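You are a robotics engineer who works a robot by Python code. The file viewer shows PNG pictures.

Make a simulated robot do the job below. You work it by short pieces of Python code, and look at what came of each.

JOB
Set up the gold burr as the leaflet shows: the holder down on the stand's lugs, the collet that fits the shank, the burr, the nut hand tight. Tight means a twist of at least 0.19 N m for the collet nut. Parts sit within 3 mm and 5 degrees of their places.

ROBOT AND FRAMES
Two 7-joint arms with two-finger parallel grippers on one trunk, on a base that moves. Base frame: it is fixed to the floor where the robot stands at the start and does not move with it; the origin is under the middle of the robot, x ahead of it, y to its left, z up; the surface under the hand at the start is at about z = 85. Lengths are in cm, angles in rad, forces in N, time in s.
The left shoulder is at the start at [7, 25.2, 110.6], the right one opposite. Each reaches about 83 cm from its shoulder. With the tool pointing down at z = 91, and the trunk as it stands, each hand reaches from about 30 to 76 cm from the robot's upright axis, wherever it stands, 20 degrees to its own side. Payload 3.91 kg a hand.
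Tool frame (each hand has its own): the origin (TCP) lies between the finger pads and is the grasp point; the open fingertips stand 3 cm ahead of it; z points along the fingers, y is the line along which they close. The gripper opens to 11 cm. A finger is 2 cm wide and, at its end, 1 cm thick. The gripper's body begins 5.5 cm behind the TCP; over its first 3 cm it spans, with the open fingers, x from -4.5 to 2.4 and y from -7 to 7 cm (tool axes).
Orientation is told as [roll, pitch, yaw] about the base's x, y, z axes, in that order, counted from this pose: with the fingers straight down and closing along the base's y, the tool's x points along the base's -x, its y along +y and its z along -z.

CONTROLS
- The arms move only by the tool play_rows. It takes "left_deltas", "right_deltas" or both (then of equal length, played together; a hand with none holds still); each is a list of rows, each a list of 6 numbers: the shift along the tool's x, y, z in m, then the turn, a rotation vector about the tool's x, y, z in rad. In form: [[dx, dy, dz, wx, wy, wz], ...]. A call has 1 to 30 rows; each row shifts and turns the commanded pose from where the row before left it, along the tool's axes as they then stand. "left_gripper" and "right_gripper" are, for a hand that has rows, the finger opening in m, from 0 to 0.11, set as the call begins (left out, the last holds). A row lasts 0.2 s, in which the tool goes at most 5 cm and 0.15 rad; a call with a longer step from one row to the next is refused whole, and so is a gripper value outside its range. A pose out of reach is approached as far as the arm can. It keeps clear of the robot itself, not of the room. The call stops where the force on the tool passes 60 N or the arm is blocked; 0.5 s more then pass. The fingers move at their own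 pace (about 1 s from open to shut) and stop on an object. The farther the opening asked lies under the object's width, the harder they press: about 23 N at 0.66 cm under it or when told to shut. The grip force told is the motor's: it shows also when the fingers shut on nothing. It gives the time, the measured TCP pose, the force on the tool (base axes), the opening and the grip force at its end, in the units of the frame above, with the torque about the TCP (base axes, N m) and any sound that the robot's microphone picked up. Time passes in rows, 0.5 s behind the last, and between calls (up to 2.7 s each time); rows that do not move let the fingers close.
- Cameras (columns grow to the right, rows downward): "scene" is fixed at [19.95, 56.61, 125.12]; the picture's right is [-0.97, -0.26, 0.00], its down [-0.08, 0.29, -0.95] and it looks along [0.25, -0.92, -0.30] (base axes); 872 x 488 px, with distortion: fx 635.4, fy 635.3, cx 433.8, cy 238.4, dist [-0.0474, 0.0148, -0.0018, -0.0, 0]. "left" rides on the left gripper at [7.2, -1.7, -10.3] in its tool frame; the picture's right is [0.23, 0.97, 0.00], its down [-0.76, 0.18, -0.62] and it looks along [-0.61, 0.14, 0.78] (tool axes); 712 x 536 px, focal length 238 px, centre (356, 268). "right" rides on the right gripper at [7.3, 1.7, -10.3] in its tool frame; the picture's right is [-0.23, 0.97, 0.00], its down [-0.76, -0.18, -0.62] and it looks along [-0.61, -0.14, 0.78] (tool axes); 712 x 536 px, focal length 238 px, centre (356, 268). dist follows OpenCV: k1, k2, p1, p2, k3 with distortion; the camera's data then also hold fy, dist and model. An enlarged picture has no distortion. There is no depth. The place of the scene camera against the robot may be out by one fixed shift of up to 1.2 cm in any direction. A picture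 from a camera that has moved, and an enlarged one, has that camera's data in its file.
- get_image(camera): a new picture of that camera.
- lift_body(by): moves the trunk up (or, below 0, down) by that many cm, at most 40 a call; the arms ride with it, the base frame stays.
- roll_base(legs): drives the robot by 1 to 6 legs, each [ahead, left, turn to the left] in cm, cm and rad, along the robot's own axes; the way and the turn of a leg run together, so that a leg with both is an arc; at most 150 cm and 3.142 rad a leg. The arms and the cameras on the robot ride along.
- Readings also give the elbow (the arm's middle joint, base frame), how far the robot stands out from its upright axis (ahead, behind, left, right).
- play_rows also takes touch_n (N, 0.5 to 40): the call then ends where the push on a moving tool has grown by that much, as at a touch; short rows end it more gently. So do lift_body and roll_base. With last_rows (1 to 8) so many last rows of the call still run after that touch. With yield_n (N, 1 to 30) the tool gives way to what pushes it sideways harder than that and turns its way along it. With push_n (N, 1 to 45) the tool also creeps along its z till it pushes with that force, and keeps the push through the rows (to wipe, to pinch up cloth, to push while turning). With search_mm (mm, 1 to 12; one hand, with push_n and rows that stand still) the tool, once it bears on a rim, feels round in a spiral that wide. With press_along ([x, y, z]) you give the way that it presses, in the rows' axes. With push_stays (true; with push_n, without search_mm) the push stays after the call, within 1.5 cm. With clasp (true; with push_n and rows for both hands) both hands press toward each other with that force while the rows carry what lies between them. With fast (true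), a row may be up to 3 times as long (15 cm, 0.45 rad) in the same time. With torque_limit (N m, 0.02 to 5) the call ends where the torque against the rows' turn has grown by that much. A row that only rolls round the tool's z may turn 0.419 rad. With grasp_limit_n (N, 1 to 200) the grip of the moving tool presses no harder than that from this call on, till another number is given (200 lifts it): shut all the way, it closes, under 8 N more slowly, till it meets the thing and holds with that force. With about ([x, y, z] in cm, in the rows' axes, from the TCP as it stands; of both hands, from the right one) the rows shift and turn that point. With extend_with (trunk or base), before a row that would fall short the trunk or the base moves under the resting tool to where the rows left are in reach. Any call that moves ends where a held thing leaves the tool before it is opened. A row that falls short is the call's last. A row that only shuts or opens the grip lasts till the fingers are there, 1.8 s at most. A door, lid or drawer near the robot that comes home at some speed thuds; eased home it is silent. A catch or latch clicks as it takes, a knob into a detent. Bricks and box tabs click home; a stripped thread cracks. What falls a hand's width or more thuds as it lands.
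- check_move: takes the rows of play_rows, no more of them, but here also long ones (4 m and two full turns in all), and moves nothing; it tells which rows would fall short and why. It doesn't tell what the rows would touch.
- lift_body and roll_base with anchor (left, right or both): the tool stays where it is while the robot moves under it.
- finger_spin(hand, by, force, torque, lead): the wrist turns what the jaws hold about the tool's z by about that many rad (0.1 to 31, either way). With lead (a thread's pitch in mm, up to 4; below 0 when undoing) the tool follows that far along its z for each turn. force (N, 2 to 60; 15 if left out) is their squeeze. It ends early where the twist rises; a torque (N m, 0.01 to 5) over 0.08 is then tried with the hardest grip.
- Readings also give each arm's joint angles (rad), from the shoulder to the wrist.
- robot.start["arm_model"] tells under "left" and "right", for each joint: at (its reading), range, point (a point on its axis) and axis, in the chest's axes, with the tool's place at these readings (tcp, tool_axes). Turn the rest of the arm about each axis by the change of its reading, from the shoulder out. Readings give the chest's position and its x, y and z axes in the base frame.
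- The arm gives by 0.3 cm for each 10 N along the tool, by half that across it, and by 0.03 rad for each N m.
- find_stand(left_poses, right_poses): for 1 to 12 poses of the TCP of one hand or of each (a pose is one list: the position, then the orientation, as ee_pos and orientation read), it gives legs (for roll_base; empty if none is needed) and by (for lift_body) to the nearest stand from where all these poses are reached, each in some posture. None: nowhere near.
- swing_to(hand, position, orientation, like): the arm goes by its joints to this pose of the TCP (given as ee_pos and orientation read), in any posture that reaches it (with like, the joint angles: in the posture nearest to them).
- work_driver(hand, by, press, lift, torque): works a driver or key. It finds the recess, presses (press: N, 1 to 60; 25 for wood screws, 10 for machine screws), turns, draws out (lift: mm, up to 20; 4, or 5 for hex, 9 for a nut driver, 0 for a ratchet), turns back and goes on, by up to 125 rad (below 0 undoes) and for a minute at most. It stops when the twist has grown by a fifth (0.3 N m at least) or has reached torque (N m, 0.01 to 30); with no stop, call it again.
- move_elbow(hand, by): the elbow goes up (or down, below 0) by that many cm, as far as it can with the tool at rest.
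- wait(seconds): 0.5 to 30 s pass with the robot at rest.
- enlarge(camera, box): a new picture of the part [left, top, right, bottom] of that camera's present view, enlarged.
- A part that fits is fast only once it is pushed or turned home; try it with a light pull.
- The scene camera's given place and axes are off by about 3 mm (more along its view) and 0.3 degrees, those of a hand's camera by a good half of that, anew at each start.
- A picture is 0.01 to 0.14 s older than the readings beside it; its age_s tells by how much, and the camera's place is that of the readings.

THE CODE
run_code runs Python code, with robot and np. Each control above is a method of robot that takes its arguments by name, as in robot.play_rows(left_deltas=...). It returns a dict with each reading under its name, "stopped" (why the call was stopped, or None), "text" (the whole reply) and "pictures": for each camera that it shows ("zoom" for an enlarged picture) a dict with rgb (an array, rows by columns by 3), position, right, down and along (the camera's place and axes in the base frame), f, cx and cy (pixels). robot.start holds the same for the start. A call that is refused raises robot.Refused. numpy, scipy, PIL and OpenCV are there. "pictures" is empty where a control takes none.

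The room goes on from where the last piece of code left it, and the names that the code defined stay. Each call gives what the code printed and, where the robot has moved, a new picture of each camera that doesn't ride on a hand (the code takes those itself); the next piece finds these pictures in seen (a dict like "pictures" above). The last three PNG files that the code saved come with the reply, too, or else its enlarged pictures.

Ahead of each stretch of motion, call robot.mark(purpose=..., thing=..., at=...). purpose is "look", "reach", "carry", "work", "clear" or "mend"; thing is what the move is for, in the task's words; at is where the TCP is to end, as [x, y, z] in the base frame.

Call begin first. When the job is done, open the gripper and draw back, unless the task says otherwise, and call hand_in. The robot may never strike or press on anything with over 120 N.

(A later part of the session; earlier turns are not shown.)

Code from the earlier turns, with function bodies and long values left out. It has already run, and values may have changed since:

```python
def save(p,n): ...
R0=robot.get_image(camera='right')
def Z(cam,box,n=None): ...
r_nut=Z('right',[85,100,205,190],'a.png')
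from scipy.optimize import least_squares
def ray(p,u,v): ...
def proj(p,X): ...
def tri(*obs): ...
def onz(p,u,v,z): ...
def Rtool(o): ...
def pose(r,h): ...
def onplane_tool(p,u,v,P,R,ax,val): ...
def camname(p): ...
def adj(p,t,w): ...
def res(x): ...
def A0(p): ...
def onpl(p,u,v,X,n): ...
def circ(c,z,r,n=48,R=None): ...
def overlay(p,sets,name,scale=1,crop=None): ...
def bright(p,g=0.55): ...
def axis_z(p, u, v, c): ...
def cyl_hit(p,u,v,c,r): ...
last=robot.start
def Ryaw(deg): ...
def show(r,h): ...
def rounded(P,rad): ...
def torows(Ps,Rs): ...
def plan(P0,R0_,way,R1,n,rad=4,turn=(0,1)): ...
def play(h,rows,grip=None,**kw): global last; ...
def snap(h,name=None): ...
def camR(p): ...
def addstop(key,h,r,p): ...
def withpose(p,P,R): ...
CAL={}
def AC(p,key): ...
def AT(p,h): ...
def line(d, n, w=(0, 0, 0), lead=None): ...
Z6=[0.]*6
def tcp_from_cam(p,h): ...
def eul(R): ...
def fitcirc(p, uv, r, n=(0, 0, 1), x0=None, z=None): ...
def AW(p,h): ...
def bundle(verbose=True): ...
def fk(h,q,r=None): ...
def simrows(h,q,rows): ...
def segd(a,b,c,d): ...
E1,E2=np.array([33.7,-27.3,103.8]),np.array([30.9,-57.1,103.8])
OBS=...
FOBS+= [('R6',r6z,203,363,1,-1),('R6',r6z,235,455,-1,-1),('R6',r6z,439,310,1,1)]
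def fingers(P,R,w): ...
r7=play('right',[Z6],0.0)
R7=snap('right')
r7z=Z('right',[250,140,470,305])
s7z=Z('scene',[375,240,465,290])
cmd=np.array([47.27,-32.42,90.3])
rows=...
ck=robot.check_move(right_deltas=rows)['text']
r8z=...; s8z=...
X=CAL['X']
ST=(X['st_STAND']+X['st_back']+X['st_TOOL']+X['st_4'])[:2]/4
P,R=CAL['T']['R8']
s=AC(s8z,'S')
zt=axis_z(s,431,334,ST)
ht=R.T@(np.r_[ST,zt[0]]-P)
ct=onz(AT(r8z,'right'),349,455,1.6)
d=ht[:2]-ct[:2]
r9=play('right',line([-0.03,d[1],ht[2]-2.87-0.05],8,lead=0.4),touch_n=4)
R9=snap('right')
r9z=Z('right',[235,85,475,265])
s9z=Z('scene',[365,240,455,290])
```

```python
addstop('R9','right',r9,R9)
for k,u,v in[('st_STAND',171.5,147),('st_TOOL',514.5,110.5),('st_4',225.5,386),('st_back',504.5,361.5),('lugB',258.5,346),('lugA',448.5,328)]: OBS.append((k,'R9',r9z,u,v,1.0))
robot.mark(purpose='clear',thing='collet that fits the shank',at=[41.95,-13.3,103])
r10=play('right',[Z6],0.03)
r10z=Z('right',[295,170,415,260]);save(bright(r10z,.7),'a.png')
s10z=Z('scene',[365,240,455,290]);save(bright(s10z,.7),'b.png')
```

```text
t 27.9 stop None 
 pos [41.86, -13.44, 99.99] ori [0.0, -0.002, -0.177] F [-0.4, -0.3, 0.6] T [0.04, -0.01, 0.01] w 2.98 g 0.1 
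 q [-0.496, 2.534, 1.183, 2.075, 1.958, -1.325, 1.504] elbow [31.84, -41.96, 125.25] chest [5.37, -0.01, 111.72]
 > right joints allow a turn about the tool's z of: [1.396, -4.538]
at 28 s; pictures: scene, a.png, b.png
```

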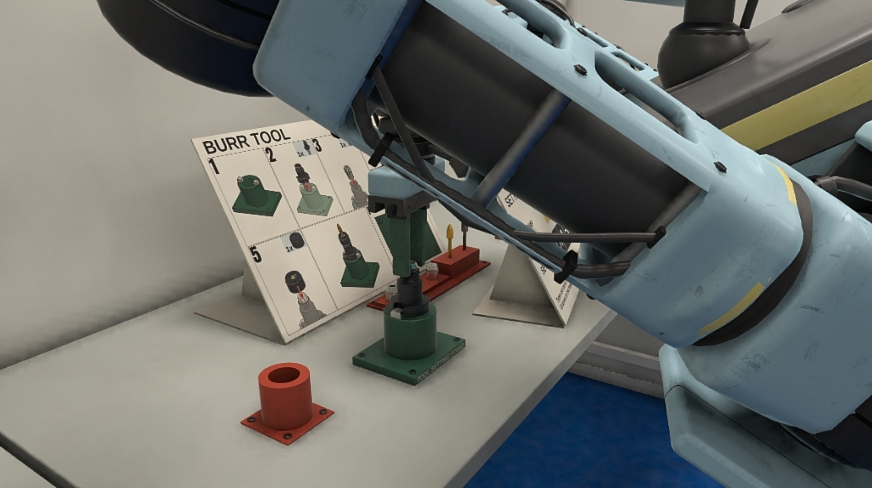

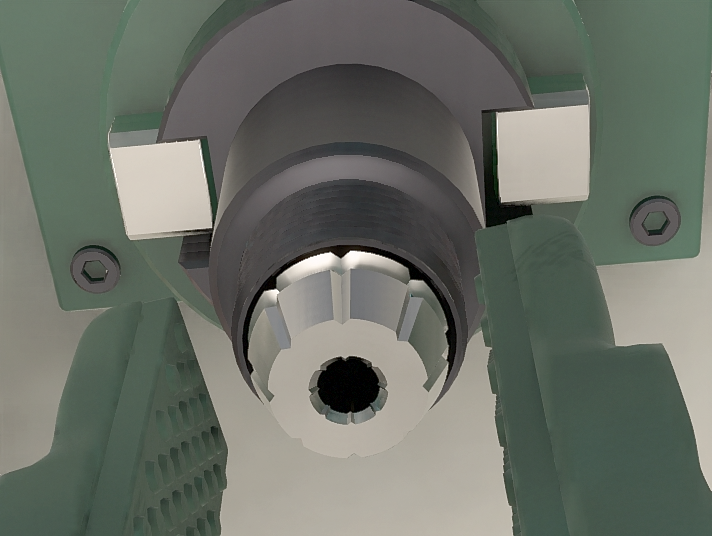

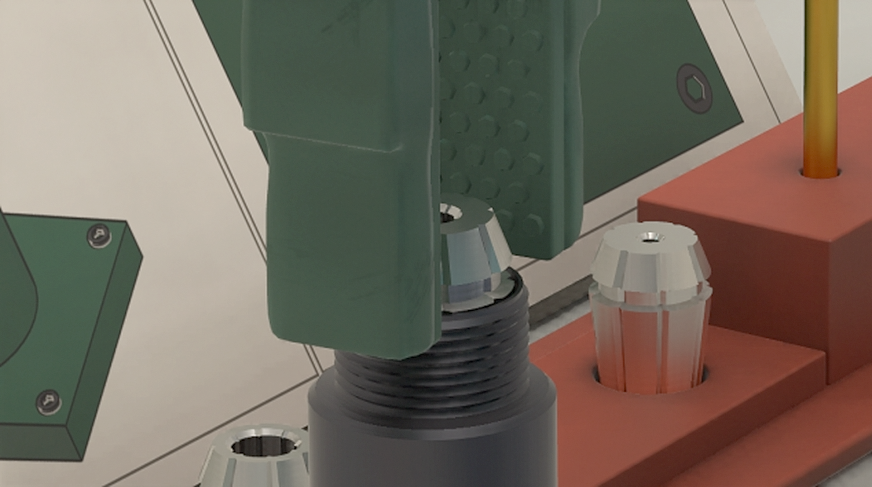

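```python
bundle(False);X=CAL['X'];B=(X['burr_tip']*2+X['burr_foot'])[:2]/3;print(B)
robot.mark(purpose='reach',thing='gold burr',at=[B[0],B[1],94.4])
cmd=np.array([41.92,-13.33,99.92])
rows=plan(cmd,Ryaw(-10),[[41.92,-13.33,104],[B[0],B[1],103],[B[0],B[1],97.6]],Ryaw(-10),16,rad=[3,5])
print(np.abs(np.array(rows)).max(0));ck=robot.check_move(right_deltas=rows)['text'];print(ck)
if ck=='every row is in reach':
    r11=play('right',rows)
    R11=snap('right','a.png');addstop('R11','right',r11,R11)
    r11z=Z('right',[270,125,490,290]);save(bright(r11z,.7),'b.png')
    s11z=Z('scene',[375,210,505,285]);save(bright(s11z,.7),'c.png')
```

```text
cost 48.43584370311462 213
[[ 0.077  0.534 -0.615  1.899  0.064 -0.734]
 [ 0.092  0.085 -0.083  0.061  0.243  0.106]
 [-0.132  0.089  0.022 -3.3   -0.022 -0.373]] fg [0.008 0.075 0.019]
R7 [ 47.33  -32.456  90.312] [ 0.004 -0.005 -0.178] [0.07  0.024 0.042]
R8 [ 41.906 -13.25  102.409] [ 0.002  0.    -0.178] [ 0.026  0.06  -0.021]
R9 [ 41.924 -13.362  99.998] [ 0.002  0.    -0.177] [-0.056 -0.052 -0.052]
outliers []
[ 43.855 -42.848]
[0.008 0.034 0.017 0.    0.    0.   ]
every row is in reach
t 31.4 stop None 
 pos [44.01, -43.1, 97.6] ori [0.0, -0.002, -0.177] F [0.9, 0.2, 0.4] T [0.03, -0.02, -0.01] w 2.98 g 0.1 
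 q [-0.428, 1.812, 1.023, 1.932, 1.728, -1.585, 0.74] elbow [16.32, -56.98, 115.4] chest [5.37, -0.01, 111.67]
 > right joints allow a turn about the tool's z of: [2.269, -3.665]
at 31 s; pictures: scene, a.png, b.png, c.png
```

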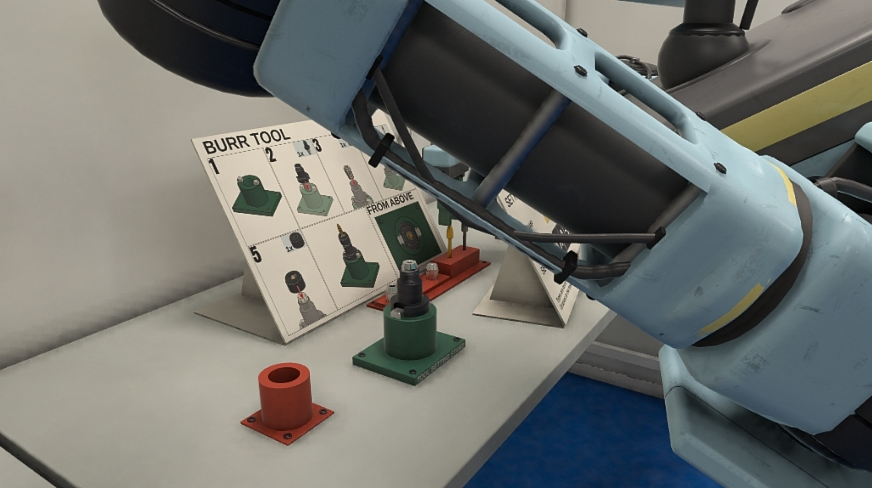

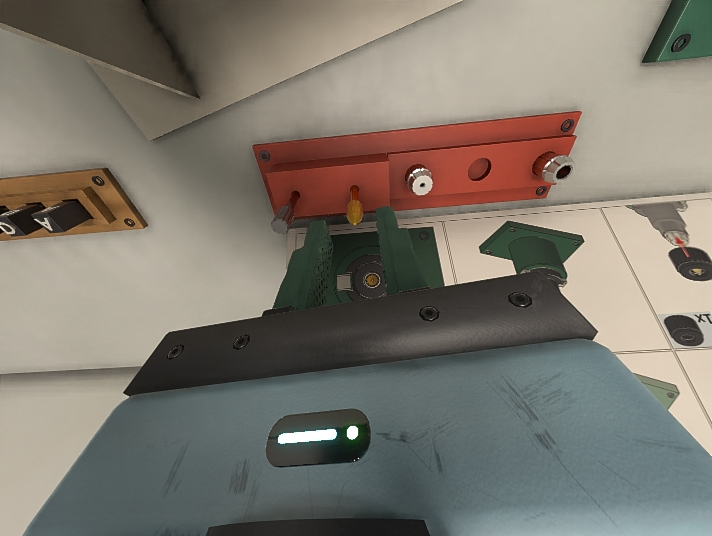

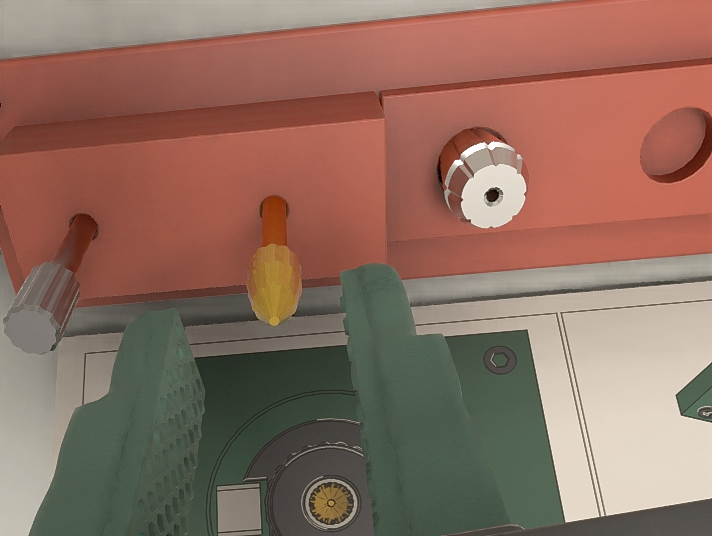

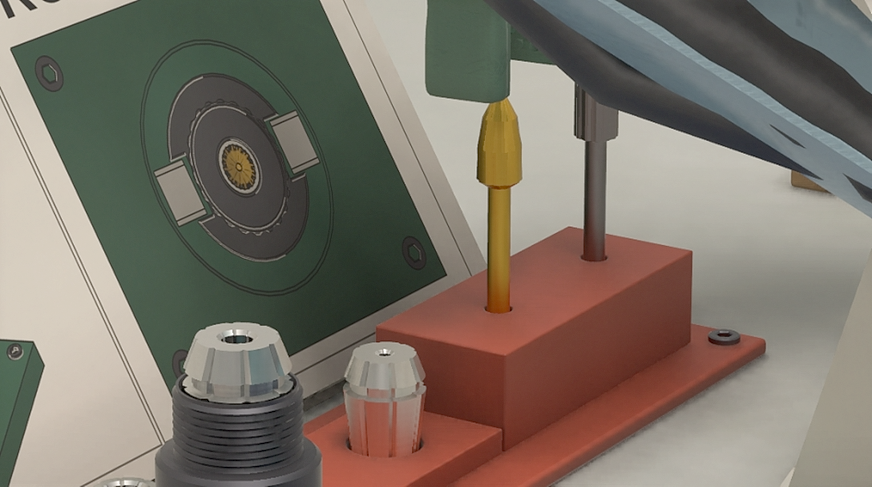

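```python
OBS+= [('burr_tip','R11',r11z,274.5,321,1.2),('burr_foot','R11',r11z,274,209.5,1.2),('c_small','R11',r11z,493,196,1.0)]
FOBS+= [('R11',r11z,177,308,1,-1),('R11',r11z,339,271,1,1)]
bundle(False)
X=CAL['X'];P,R=CAL['T']['R11'];print('burr in tool',R.T@(X['burr_tip']-P),R.T@(X['burr_foot']-P))
ST=(X['st_STAND']+X['st_back']+X['st_TOOL']+X['st_4'])[:2]/4
s11c=Z('scene',[380,250,440,284]);
print('collet top',axis_z(AC(s11z,'S'),236,336,ST))
overlay(bright(AC(s11z,'S'),.6),[fingers(P,R,2.98)],'a.png',1.5)
save(bright(s11c,.7),'b.png')
```

```text
cost 56.17855507755079 229
[[ 0.075  0.568 -0.614  1.806  0.262 -0.679]
 [ 0.09   0.087 -0.082  0.201  0.25   0.117]
 [-0.137  0.086  0.022 -3.403  0.103 -0.432]] fg [0.009 0.073 0.018]
R8 [ 41.906 -13.251 102.408] [ 0.002  0.    -0.178] [ 0.026  0.059 -0.022]
R9 [ 41.923 -13.362  99.997] [ 0.002  0.    -0.177] [-0.057 -0.052 -0.053]
R11 [ 43.903 -42.994  97.52 ] [-0.    -0.001 -0.175] [-0.107  0.106 -0.08 ]
outliers []
burr in tool [0.071 0.13  3.259] [0.062 0.116 9.265]
collet top (np.float64(97.943), 0.008)
at 31 s; pictures: a.png, b.png
```

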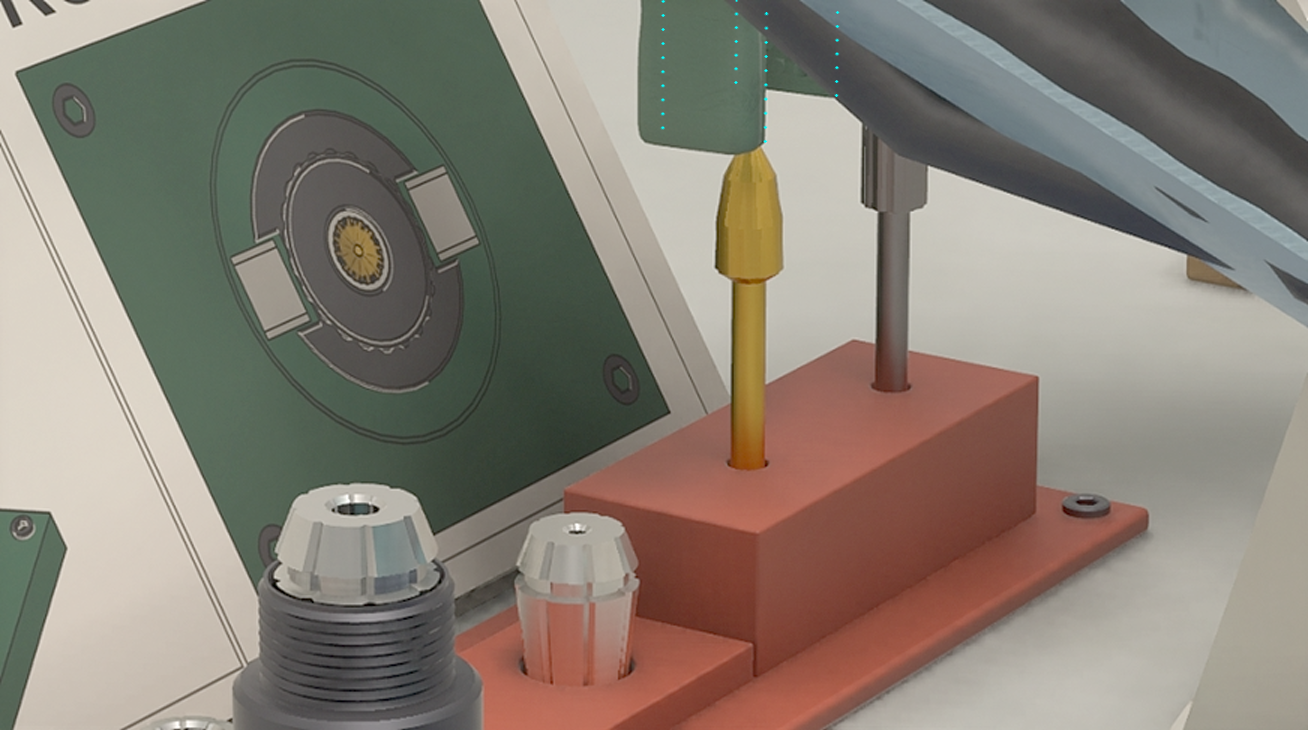

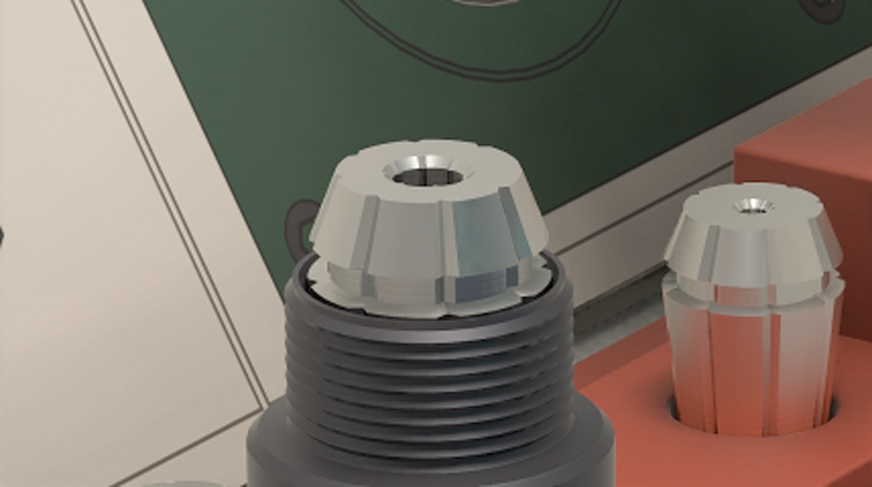

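```python
robot.mark(purpose='reach',thing='gold burr',at=[43.86,-42.85,94.27])
play('right',line([0.06,0.115,3.27],5,lead=0.5))
r12=play('right',[Z6],0.0)
R12=snap('right');addstop('R12','right',r12,R12)
r12z=Z('right',[270,135,490,300]);save(bright(r12z,.7),'a.png')
s12z=Z('scene',[405,215,495,266]);save(bright(s12z,.7),'b.png')
```

```text
t 32.8 stop None 
 pos [43.79, -42.81, 94.15] ori [0.002, -0.002, -0.177] F [-0.4, -0.2, -0.4] T [0.01, -0.01, -0.03] w 2.98 g 0.0 
 q [-0.475, 1.808, 0.977, 1.95, 1.684, -1.503, 0.749] elbow [16.33, -56.79, 115.12] chest [5.37, -0.01, 111.67]
 > right joints allow a turn about the tool's z of: [2.269, -3.665]
t 33.6 stop None 
 pos [43.79, -42.81, 94.15] ori [0.002, -0.002, -0.177] F [0.3, 0.9, -0.3] T [-0.01, -0.01, -0.01] w 1.07 g 23.0 
 q [-0.475, 1.808, 0.977, 1.95, 1.684, -1.503, 0.749] elbow [16.33, -56.79, 115.12] chest [5.37, -0.01, 111.67]
 > right joints allow a turn about the tool's z of: [2.269, -3.665]
at 34 s; pictures: scene, a.png, b.png
```

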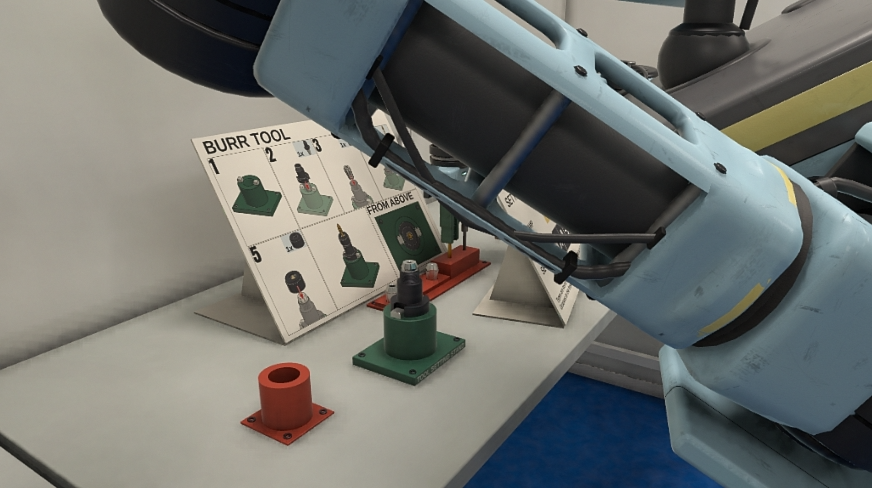

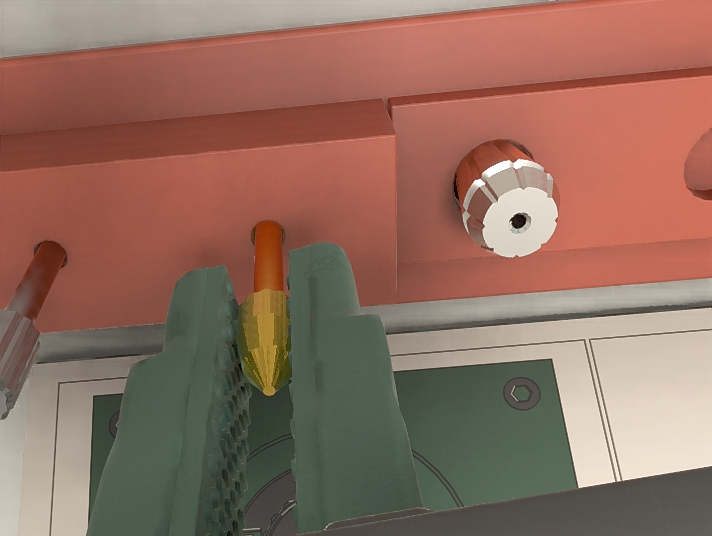

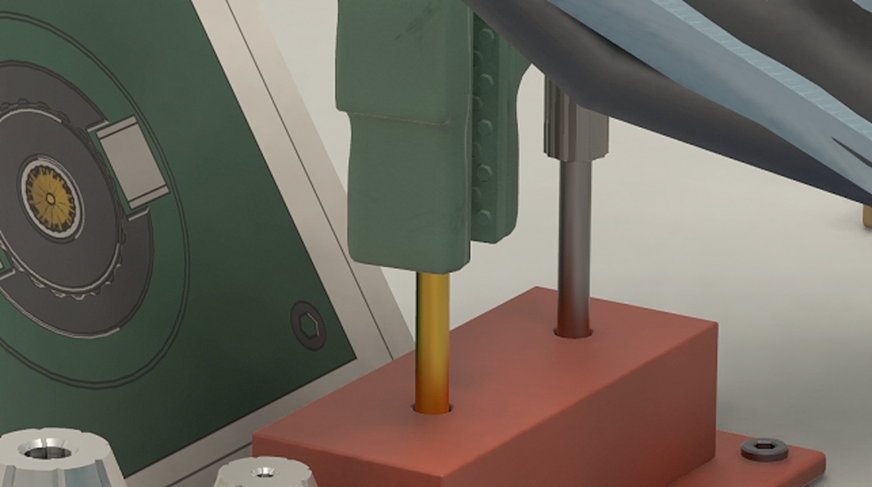

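```python
robot.mark(purpose='carry',thing='gold burr',at=[41.93,-13.31,102.6])
cmd=np.array([43.816,-42.724,94.33])
rows=plan(cmd,Ryaw(-10),[[cmd[0],cmd[1],102],[43.0,-29,109.7],[41.93,-13.29,109.7],[41.93,-13.29,107.5]],Ryaw(-10),20,rad=[3.5,6,2.2])
print(np.abs(np.array(rows)).max(0));ck=robot.check_move(right_deltas=rows)['text'];print(ck)
if ck=='every row is in reach':
    r13=play('right',rows)
    R13=snap('right');addstop('R13','right',r13,R13)
    r13z=Z('right',[250,100,470,265]);save(bright(r13z,.7),'a.png')
    s13z=Z('scene',[360,215,460,271]);save(bright(s13z,.7),'b.png')
    r13y=Z('right',[315,175,395,235]);save(bright(r13y,.8),'c.png')
```

```text
[0.007 0.029 0.021 0.    0.    0.   ]
every row is in reach
t 38.1 stop None 
 pos [41.92, -13.34, 107.48] ori [0.0, -0.002, -0.177] F [-0.6, 0.3, -0.6] T [-0.02, 0.01, -0.01] w 1.07 g 22.9 
 q [-0.367, 2.538, 1.248, 1.984, 2.124, -1.449, 1.429] elbow [29.91, -41.92, 128.7] chest [5.36, -0.01, 111.73]
 > right joints allow a turn about the tool's z of: [1.571, -4.538]
at 38 s; pictures: scene, a.png, b.png, c.png
```

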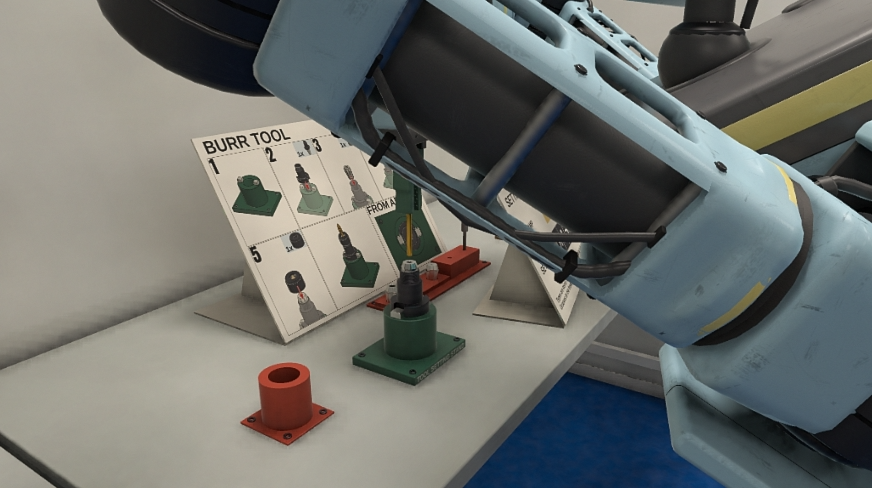

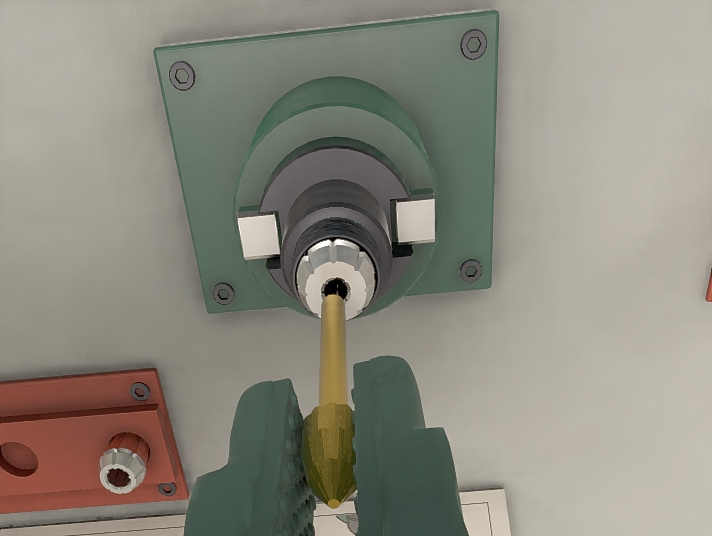

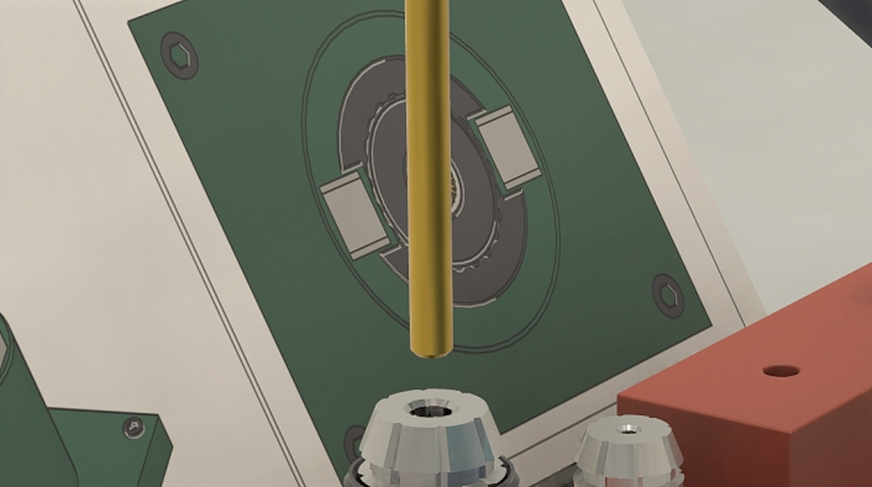

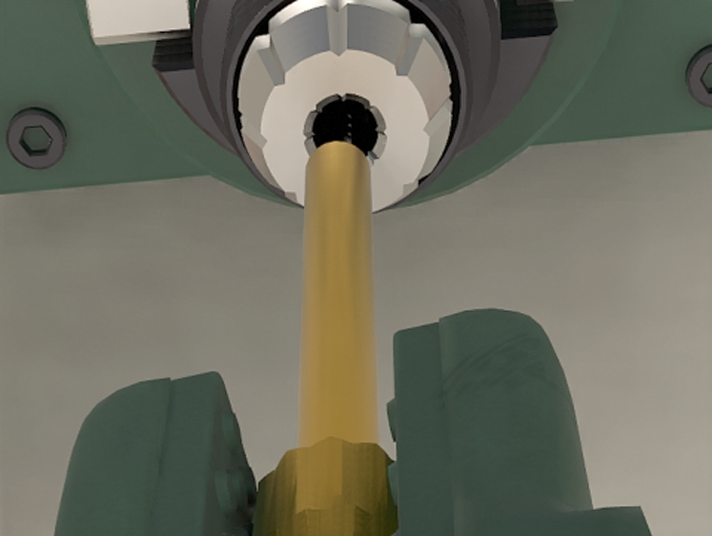

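```python
for k,u,v in[('st_STAND',181.5,76),('st_TOOL',473.5,44),('st_4',223,293.5),('st_back',471,271),('lugB',259,237),('lugA',415.5,221.5)]: OBS.append((k,'R13',r13z,u,v,1.0))
OBS+=[('bore','R13',r13y,345,131.5,2),('bore','S',s13z,428.5,409.5,1.5),('bore','S',s11c,428,171.5,2)]
bundle(False)
X=CAL['X'];P,R=CAL['T']['R13'];ST=(X['st_STAND']+X['st_back']+X['st_TOOL']+X['st_4'])[:2]/4
def plane_of(p,a,b):
    o,d1=ray(p,*a);_,d2=ray(p,*b);n=np.cross(d1,d2);n/=np.linalg.norm(n);return n,n@o
def axis_at(pl1,pl2,z):
    return np.linalg.solve(np.array([pl1[0],pl2[0],[0,0,1]]),[pl1[1],pl2[1],z])
def gold_mid(p,v,u0,u1):
    im=np.asarray(p['rgb']).astype(float)[v-2:v+3].mean(0);sat=(im[:,0]-im[:,2])/(im[:,0]+im[:,2]+10)
    i=np.where(sat[u0:u1]>0.25)[0];return (u0+(i[0]+i[-1]+1)/2,v+0.5),i[-1]-i[0]+1
a=[gold_mid(s13z,v,380,480) for v in(20,100,250,340)];b=[gold_mid(r13y,v,280,390) for v in(195,250,350,420)];print(a,b)
p1=plane_of(AC(s13z,'S'),a[0][0],a[-1][0]);p2=plane_of(AC(r13y,'R13'),b[0][0],b[-1][0])
lo,hi=axis_at(p1,p2,98.8),axis_at(p1,p2,104);print('shank',lo,hi,'bore',X['bore'],ST,'end z',axis_z(AC(s13z,'S'),431,352,lo))
print('tool offset',R.T@(X['bore']-lo))
```

```text
cost 64.30406877355779 256
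[[ 0.017  0.554 -0.634  1.935 -0.921 -0.523]
 [ 0.089  0.089 -0.081  0.282  0.368  0.225]
 [-0.144  0.085  0.016 -3.569  0.81  -0.342]] fg [0.009 0.074 0.021]
R11 [ 43.903 -42.996  97.521] [-0.    -0.001 -0.175] [-0.107  0.104 -0.079]
R12 [ 43.83  -42.785  94.233] [ 0.003  0.    -0.177] [0.04  0.025 0.083]
R13 [ 41.863 -13.324 107.459] [ 0.002  0.001 -0.177] [-0.057  0.016 -0.021]
outliers []
[((np.float64(427.0), 20.5), np.int64(42)), ((np.float64(428.0), 100.5), np.int64(42)), ((np.float64(430.0), 250.5), np.int64(42)), ((np.float64(431.5), 340.5), np.int64(41))] [((np.float64(337.5), 195.5), np.int64(59)), ((np.float64(338.5), 250.5), np.int64(63)), ((np.float64(338.5), 350.5), np.int64(71)), ((np.float64(339.0), 420.5), np.int64(76))]
shank [ 41.898 -13.376  98.8  ] [ 41.884 -13.326 104.   ] bore [ 41.904 -13.299  97.913] [ 41.929 -13.305] end z (np.float64(98.745), 0.009)
tool offset [0.007 0.076 0.887]
at 38 s; pictures: none, as the robot has not moved
```

```python
robot.mark(purpose='carry',thing='gold burr',at=[41.9,-13.3,102.4])
rows=[[0,0.0002,0.0012,-0.0025,0,0],[0,0.00015,0.002,-0.0025,0,0]]+[[0,0,0.002,0,0,0]]*5+[[0,0,0.0035,0,0,0]]*7+[[0,0,0.0016,0,0,0]]*14
print(np.sum(rows,0))
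r14=play('right',rows,touch_n=4)
R14=snap('right');print(tcp_from_cam(R14,'right')[0])
r14z=Z('right',[275,140,435,260]);save(bright(r14z,.7),'a.png')
s14z=Z('scene',[360,225,460,281]);save(bright(s14z,.7),'b.png')
```

```text
[ 0.     0.     0.06  -0.005  0.     0.   ]
t 43.7 stop stopped in row 26 (right hand): the force on the tool changed by as much as was asked; the commanded pose now lies on the row's line, as far along as the tool got 
 pos [42.07, -13.29, 102.15] ori [0.0, -0.002, -0.177] F [-1.2, 0.1, 0.3] T [0.0, 0.0, 0.01] w 1.07 g 22.7 
 q [-0.442, 2.539, 1.189, 2.053, 2.019, -1.347, 1.478] elbow [31.41, -41.66, 126.45] chest [5.37, -0.01, 111.68]
 > right joints allow a turn about the tool's z of: [1.571, -4.538]
 > stopped in row 26 (right hand): the force on the tool changed by as much as was asked; the commanded pose now lies on the row's line, as far along as the tool got
[ 41.895 -13.277 102.174]
at 44 s; pictures: scene, a.png, b.png
```

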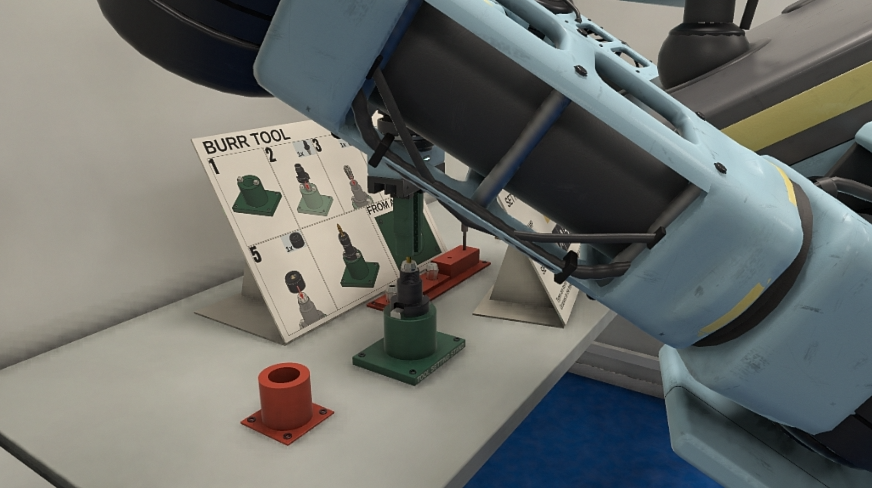

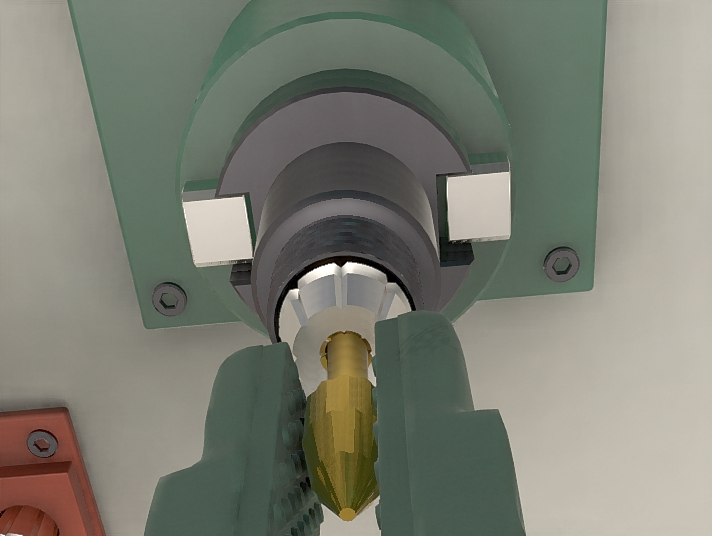

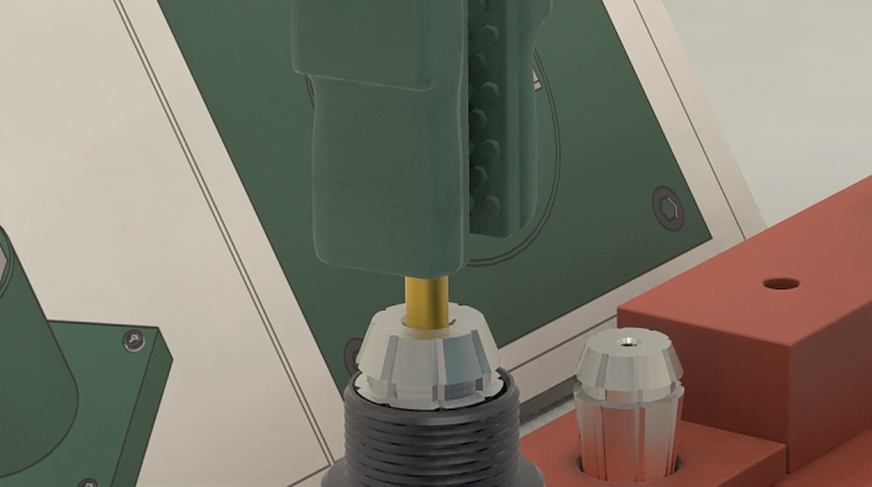

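```python
rn=AC(r_nut,'R0')
def fitc(p,uv,z):
    Q=np.array([onz(p,u,v,z)[:2] for u,v in uv]);s=least_squares(lambda x:np.linalg.norm(Q-x[:2],axis=1)-x[2],np.r_[Q.mean(0),1.]);return s.x,np.abs(s.fun).max()
for z in(86.8,87,87.2,87.4):
    print(z,fitc(rn,[(209,236),(220,205),(228,294),(275,341),(335,364),(265,193),(330,218),(375,270),(387,320)],z),fitc(rn,[(262,260),(277,242),(320,260),(342,300),(325,319),(283,299)],z))
for z in (84.95,85.05):print(z,fitc(rn,[(326,169),(370,179),(396,194),(418,213),(440,244),(456,280),(458,312)],z))
N=onz(rn,302,280,87.1)
overlay(bright(rn,.6),[circ(N,87.1,1.55),circ(N,87.1,.68),circ(N,85.0,1.72)],'a.png',1.5)
Rp=AC(R0['pictures']['right'],'R0')
print(N,'fixture corners',onz(Rp,111,156,85),onz(Rp,70,70,85),onz(Rp,68,141,87.5),onz(Rp,68,141,89),'leaflet',onz(Rp,198,98,85.3),onz(Rp,160,262,103.8))
cmd=np.array([41.93,-13.29,102.16])
rows=plan(cmd,Ryaw(-10),[[41.93,-13.29,110.5],[N[0],N[1],110.5],[N[0],N[1],92.5]],Ryaw(-5),24,rad=[4.5,8])
print(np.abs(np.array(rows)).max(0),robot.check_move(right_deltas=rows)['text'])
E3=np.array([20.3,-56.6,85.3])
for q,J,P in simrows('right',last['right_joint angles'],rows)[::2]:print(P,J[3],round(segd(J[3],J[5],E1,E2),1),round(segd(J[1],J[3],E1,E2),1),round(segd(J[5],P-[0,0,3],E1,E2),1))
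```

```text
86.8 (array([ 23.044, -66.624,   1.69 ]), np.float64(0.07319728139479564)) (array([ 23.051, -66.583,   0.737]), np.float64(0.020567657403434803))
87 (array([ 23.043, -66.452,   1.68 ]), np.float64(0.07275640811736106)) (array([ 23.049, -66.411,   0.733]), np.float64(0.020443776679452852))
87.2 (array([ 23.041, -66.279,   1.67 ]), np.float64(0.07231553482051467)) (array([ 23.048, -66.238,   0.728]), np.float64(0.020319895956035783))
87.4 (array([ 23.04 , -66.107,   1.66 ]), np.float64(0.07187466154451738)) (array([ 23.046, -66.066,   0.724]), np.float64(0.02019601523392256))
84.95 (array([ 23.031, -66.341,   1.756]), np.float64(0.033546925342565315))
85.05 (array([ 23.03 , -66.26 ,   1.751]), np.float64(0.03345122897679054))
[ 23.033 -66.322  87.1  ] fixture corners [ 23.204 -72.307  85.   ] [ 14.694 -69.106  85.   ] [ 20.563 -73.499  87.5  ] [ 20.666 -71.861  89.   ] leaflet [ 20.282 -56.545  85.3  ] [ 30.873 -56.987 103.8  ]
[0.011 0.05  0.036 0.    0.    0.006] every row is in reach
[ 42.087 -13.318 102.436] [ 31.308 -41.79  126.722] 20.3 20.0 16.3
[ 42.083 -13.321 105.068] [ 30.645 -41.8   127.672] 22.1 20.7 16.3
[ 41.551 -14.793 109.67 ] [ 28.784 -42.933 128.956] 25.0 21.9 15.0
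[ 39.172 -21.425 110.428] [ 24.562 -48.551 127.062] 24.2 22.4 8.8
[ 36.199 -29.715 110.413] [ 18.647 -54.225 122.617] 22.3 22.4 4.5
[ 32.884 -38.963 110.396] [ 12.291 -57.782 116.1  ] 20.7 22.3 3.6
[ 29.451 -48.536 110.378] [  7.69  -58.621 110.266] 20.5 24.1 4.2
[ 26.136 -57.783 110.362] [  4.08  -58.425 108.61 ] 22.4 27.1 6.0
[ 23.494 -65.159 107.369] [ -1.405 -57.516 109.947] 23.9 27.5 11.0
[ 23.09  -66.31  100.397] [ -4.442 -56.539 109.368] 19.7 27.5 12.1
[ 23.097 -66.304  95.312] [ -5.536 -56.087 108.859] 16.0 27.5 12.1
[ 23.101 -66.301  92.68 ] [ -5.839 -55.947 108.636] 14.4 27.5 12.1
at 44 s; pictures: scene, a.png
```

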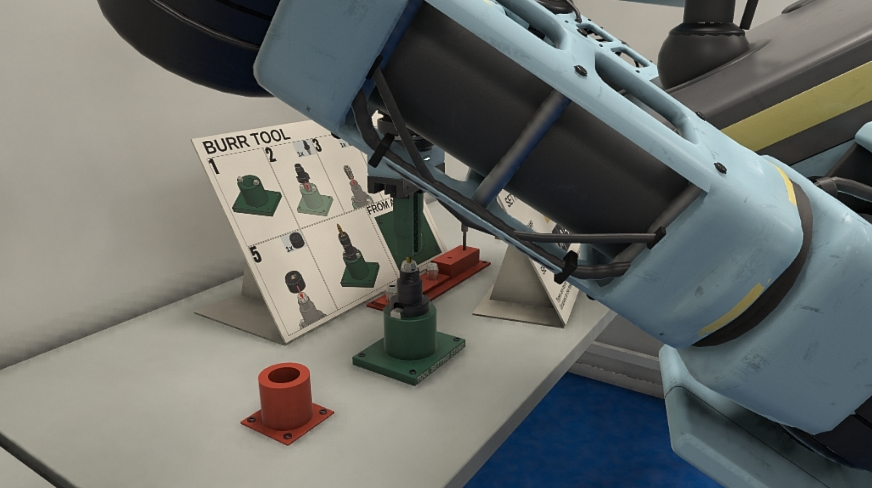

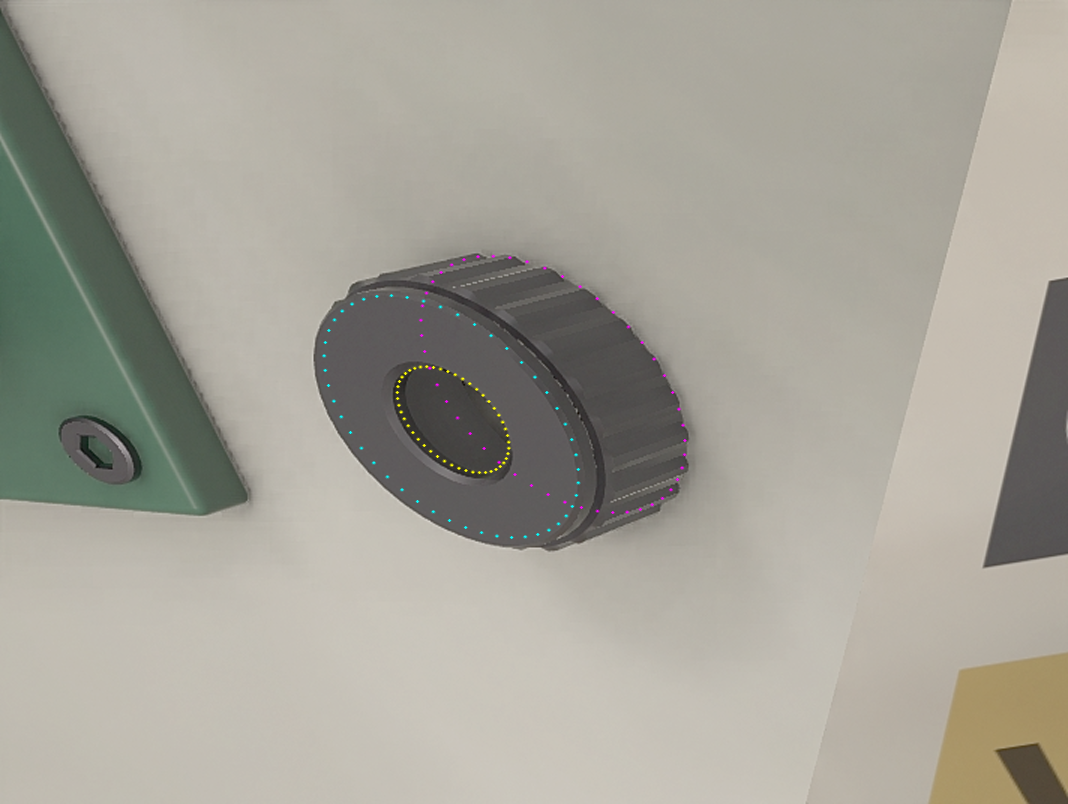

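```python
robot.mark(purpose='clear',thing='gold burr',at=[41.93,-13.29,107])
play('right',[Z6],0.05)
s15z=Z('scene',[360,225,460,281])
N=np.array([23.03,-66.3])
robot.mark(purpose='reach',thing='collet nut',at=[N[0],N[1],88.3])
rows=plan(cmd,Ryaw(-10),[[41.93,-13.29,110.5],[N[0],N[1],110.5],[N[0],N[1],92]],Ryaw(-4),26,rad=[4.5,8])
print(np.abs(np.array(rows)).max(0));ck=robot.check_move(right_deltas=rows)['text'];print(ck)
if ck=='every row is in reach':
    r16=play('right',rows)
    R16=snap('right','a.png');addstop('R16','right',r16,R16)
    r16z=Z('right',[275,150,435,270]);save(bright(r16z,.6),'b.png')
    s16z=Z('scene',[350,220,470,288]);save(bright(s16z,.7),'c.png')
```

```text
t 44.5 stop None 
 pos [42.07, -13.29, 102.15] ori [0.0, -0.002, -0.177] F [-0.6, 0.0, 0.4] T [-0.01, 0.0, -0.01] w 4.95 g 0.1 
 q [-0.442, 2.539, 1.189, 2.053, 2.019, -1.347, 1.478] elbow [31.41, -41.66, 126.45] chest [5.37, -0.01, 111.68]
 > right joints allow a turn about the tool's z of: [1.571, -4.538]
[0.01  0.046 0.033 0.    0.    0.006]
every row is in reach
t 51.6 stop None 
 pos [23.08, -66.31, 91.7] ori [0.005, -0.002, -0.066] F [-0.1, 0.4, 0.0] T [0.03, -0.01, -0.02] w 4.95 g 0.0 
 q [1.491, 2.1, -1.302, 1.813, 1.803, -1.264, -0.216] elbow [-4.39, -55.37, 119.36] chest [5.21, 0.08, 111.6]
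 > right joints allow a turn about the tool's z of: [3.84, -2.793]
at 52 s; pictures: scene, a.png, b.png, c.png
```

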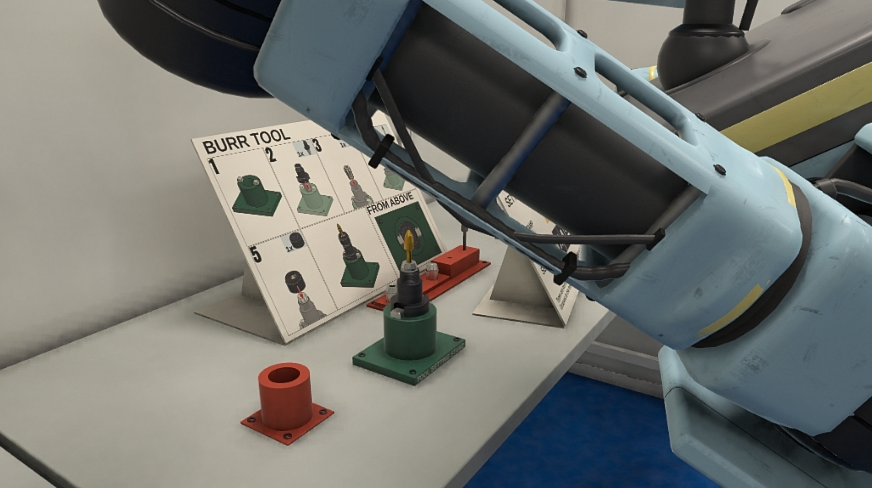

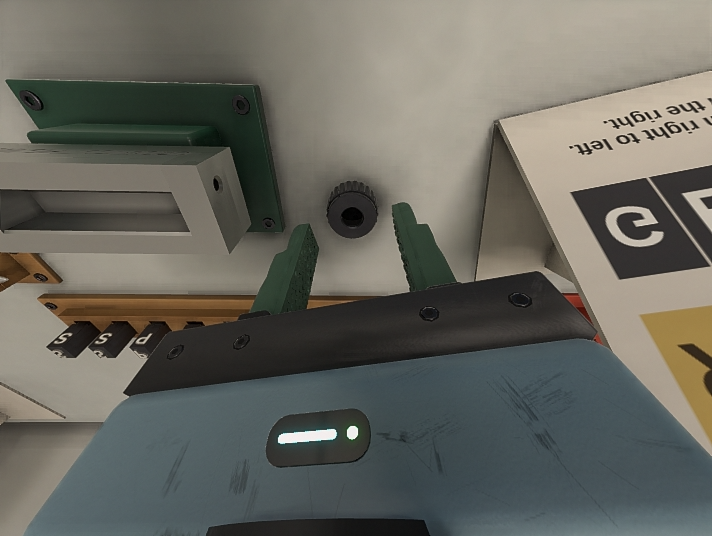

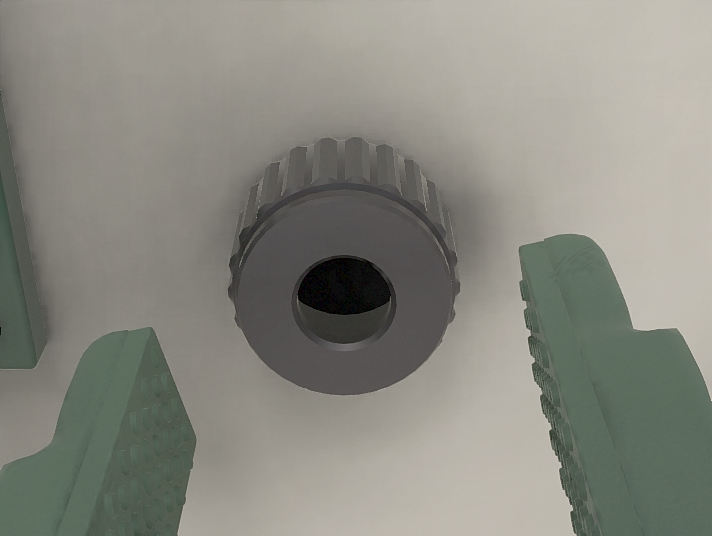

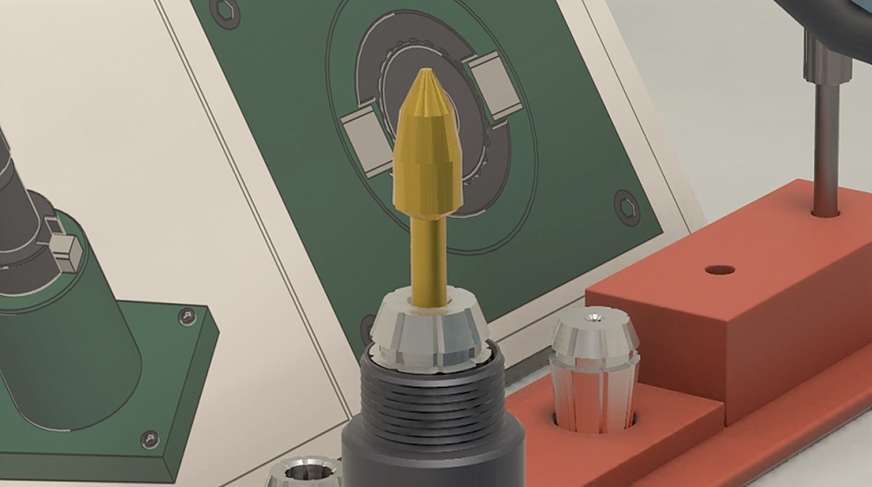

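```python
r16s=Z('right',[210,170,330,260]);save(bright(r16s,.7),'a.png')
OBS+=[('nut','R16',r16z,343.5,301.5,1.2),('nut','R0',r_nut,298.5,281.5,1.2)]
FOBS+= [('R16',r16z,152,326,1,-1),('R16',r16z,196,439,-1,-1),('R16',r16z,518,246,1,1)]
bundle(False)
X=CAL['X'];P,R=CAL['T']['R16'];print(X['nut'],'nut in tool',R.T@(X['nut']-P))
q=AC(r16z,'R16');n=X['nut']
print(fitc(q,[(291,302),(396,302),(343,254),(343,351)],n[2]),fitc(q,[(238,310),(343,395),(449,310),(343,195)],n[2]))
overlay(bright(q,.6),[circ(n,n[2],1.62),circ(n,n[2],.8),circ(n,85.0,1.75),circ(n,n[2]-.4,1.75)],'b.png',1.5)
print('burr tip',axis_z(AC(s16z,'S'),426,69,X['bore']),axis_z(AC(s16z,'S'),429,300,X['bore']))
print('fixture top corner',tri((AC(R16,'R16'),230,253),(AC(R0['pictures']['right'],'R0'),39,147)))
```

```text
cost 66.00916295054574 269
[[-0.011  0.561 -0.651  1.662 -0.919 -0.141]
 [ 0.09   0.088 -0.082  0.4    0.361 -0.096]
 [-0.145  0.085  0.017 -3.291  0.747 -0.812]] fg [0.01  0.074 0.021]
R12 [ 43.83  -42.785  94.233] [ 0.003  0.    -0.177] [0.04  0.025 0.083]
R13 [ 41.862 -13.323 107.458] [ 0.002  0.001 -0.177] [-0.058  0.017 -0.022]
R16 [ 23.062 -66.284  91.676] [ 0.006 -0.    -0.067] [-0.018  0.026 -0.024]
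outliers []
[ 23.085 -66.333  87.254] nut in tool [-0.026 -0.071  4.421]
(array([ 23.13 , -66.348,   0.806]), np.float64(0.0048153041356254755)) (array([ 23.087, -66.334,   1.641]), np.float64(0.0199732824177421))
burr tip (np.float64(102.086), 0.042) (np.float64(97.929), 0.046)
fixture top corner (array([ 20.702, -71.854,  92.311]), array([0.032, 0.032]))
at 52 s; pictures: a.png, b.png
```

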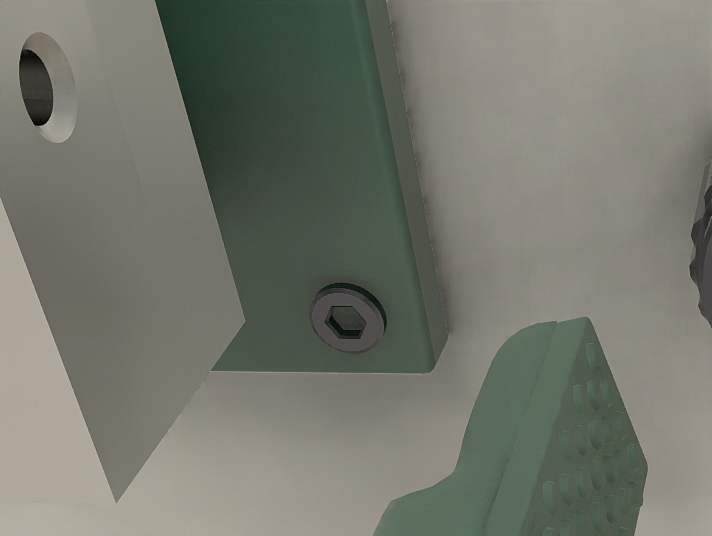

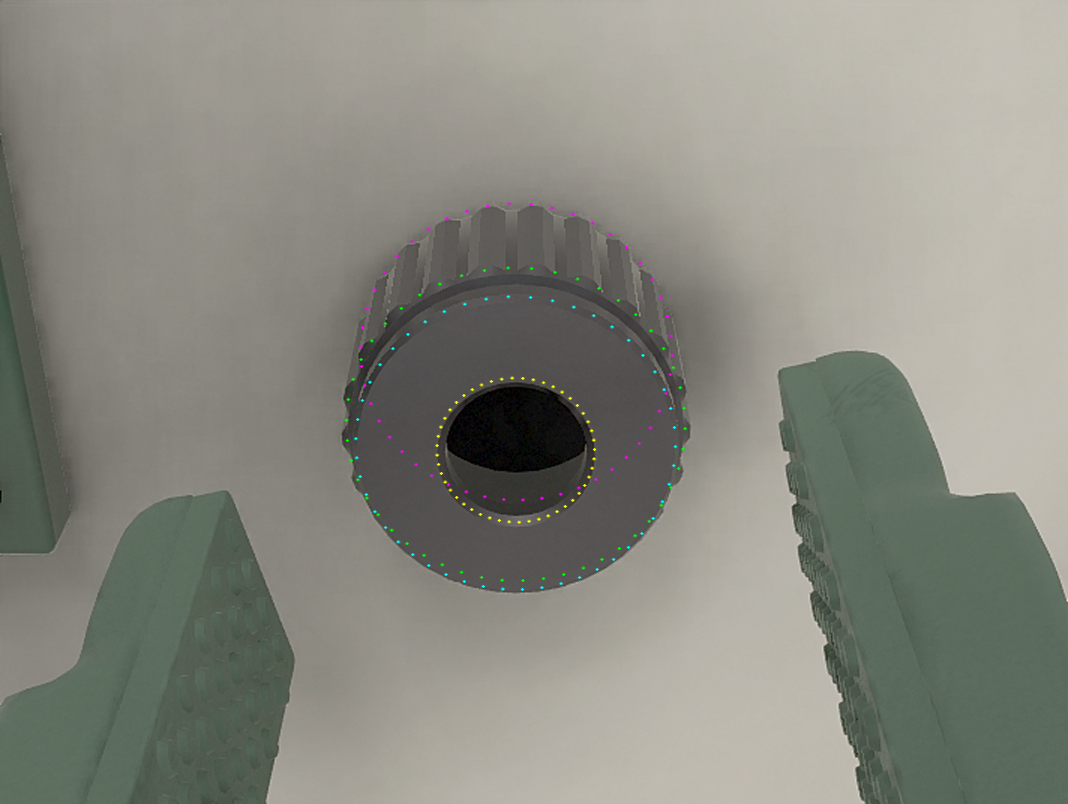

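```python
robot.mark(purpose='reach',thing='collet nut',at=[23.09,-66.33,88.35])
r17a=play('right',line([-0.03,-0.055,3.33],6,w=(0.004,0,0),lead=0.5),touch_n=6)
R17=snap('right');addstop('R17','right',r17a,R17);print(tcp_from_cam(R17,'right')[0],eul(tcp_from_cam(R17,'right')[1]))
r17z=Z('right',[275,160,435,280]);save(bright(r17z,.6),'a.png')
```

```text
t 53.6 stop None 
 pos [23.18, -66.42, 88.28] ori [0.003, -0.002, -0.066] F [-0.6, -0.1, -0.3] T [0.0, -0.04, -0.04] w 4.95 g 0.1 
 q [1.503, 2.063, -1.393, 1.805, 1.766, -1.183, -0.206] elbow [-3.65, -55.92, 118.4] chest [5.22, -0.04, 111.86]
 > right joints allow a turn about the tool's z of: [3.84, -2.793]
[ 23.133 -66.389  88.297] [ 0.004  0.001 -0.067]
at 54 s; pictures: scene, a.png
```

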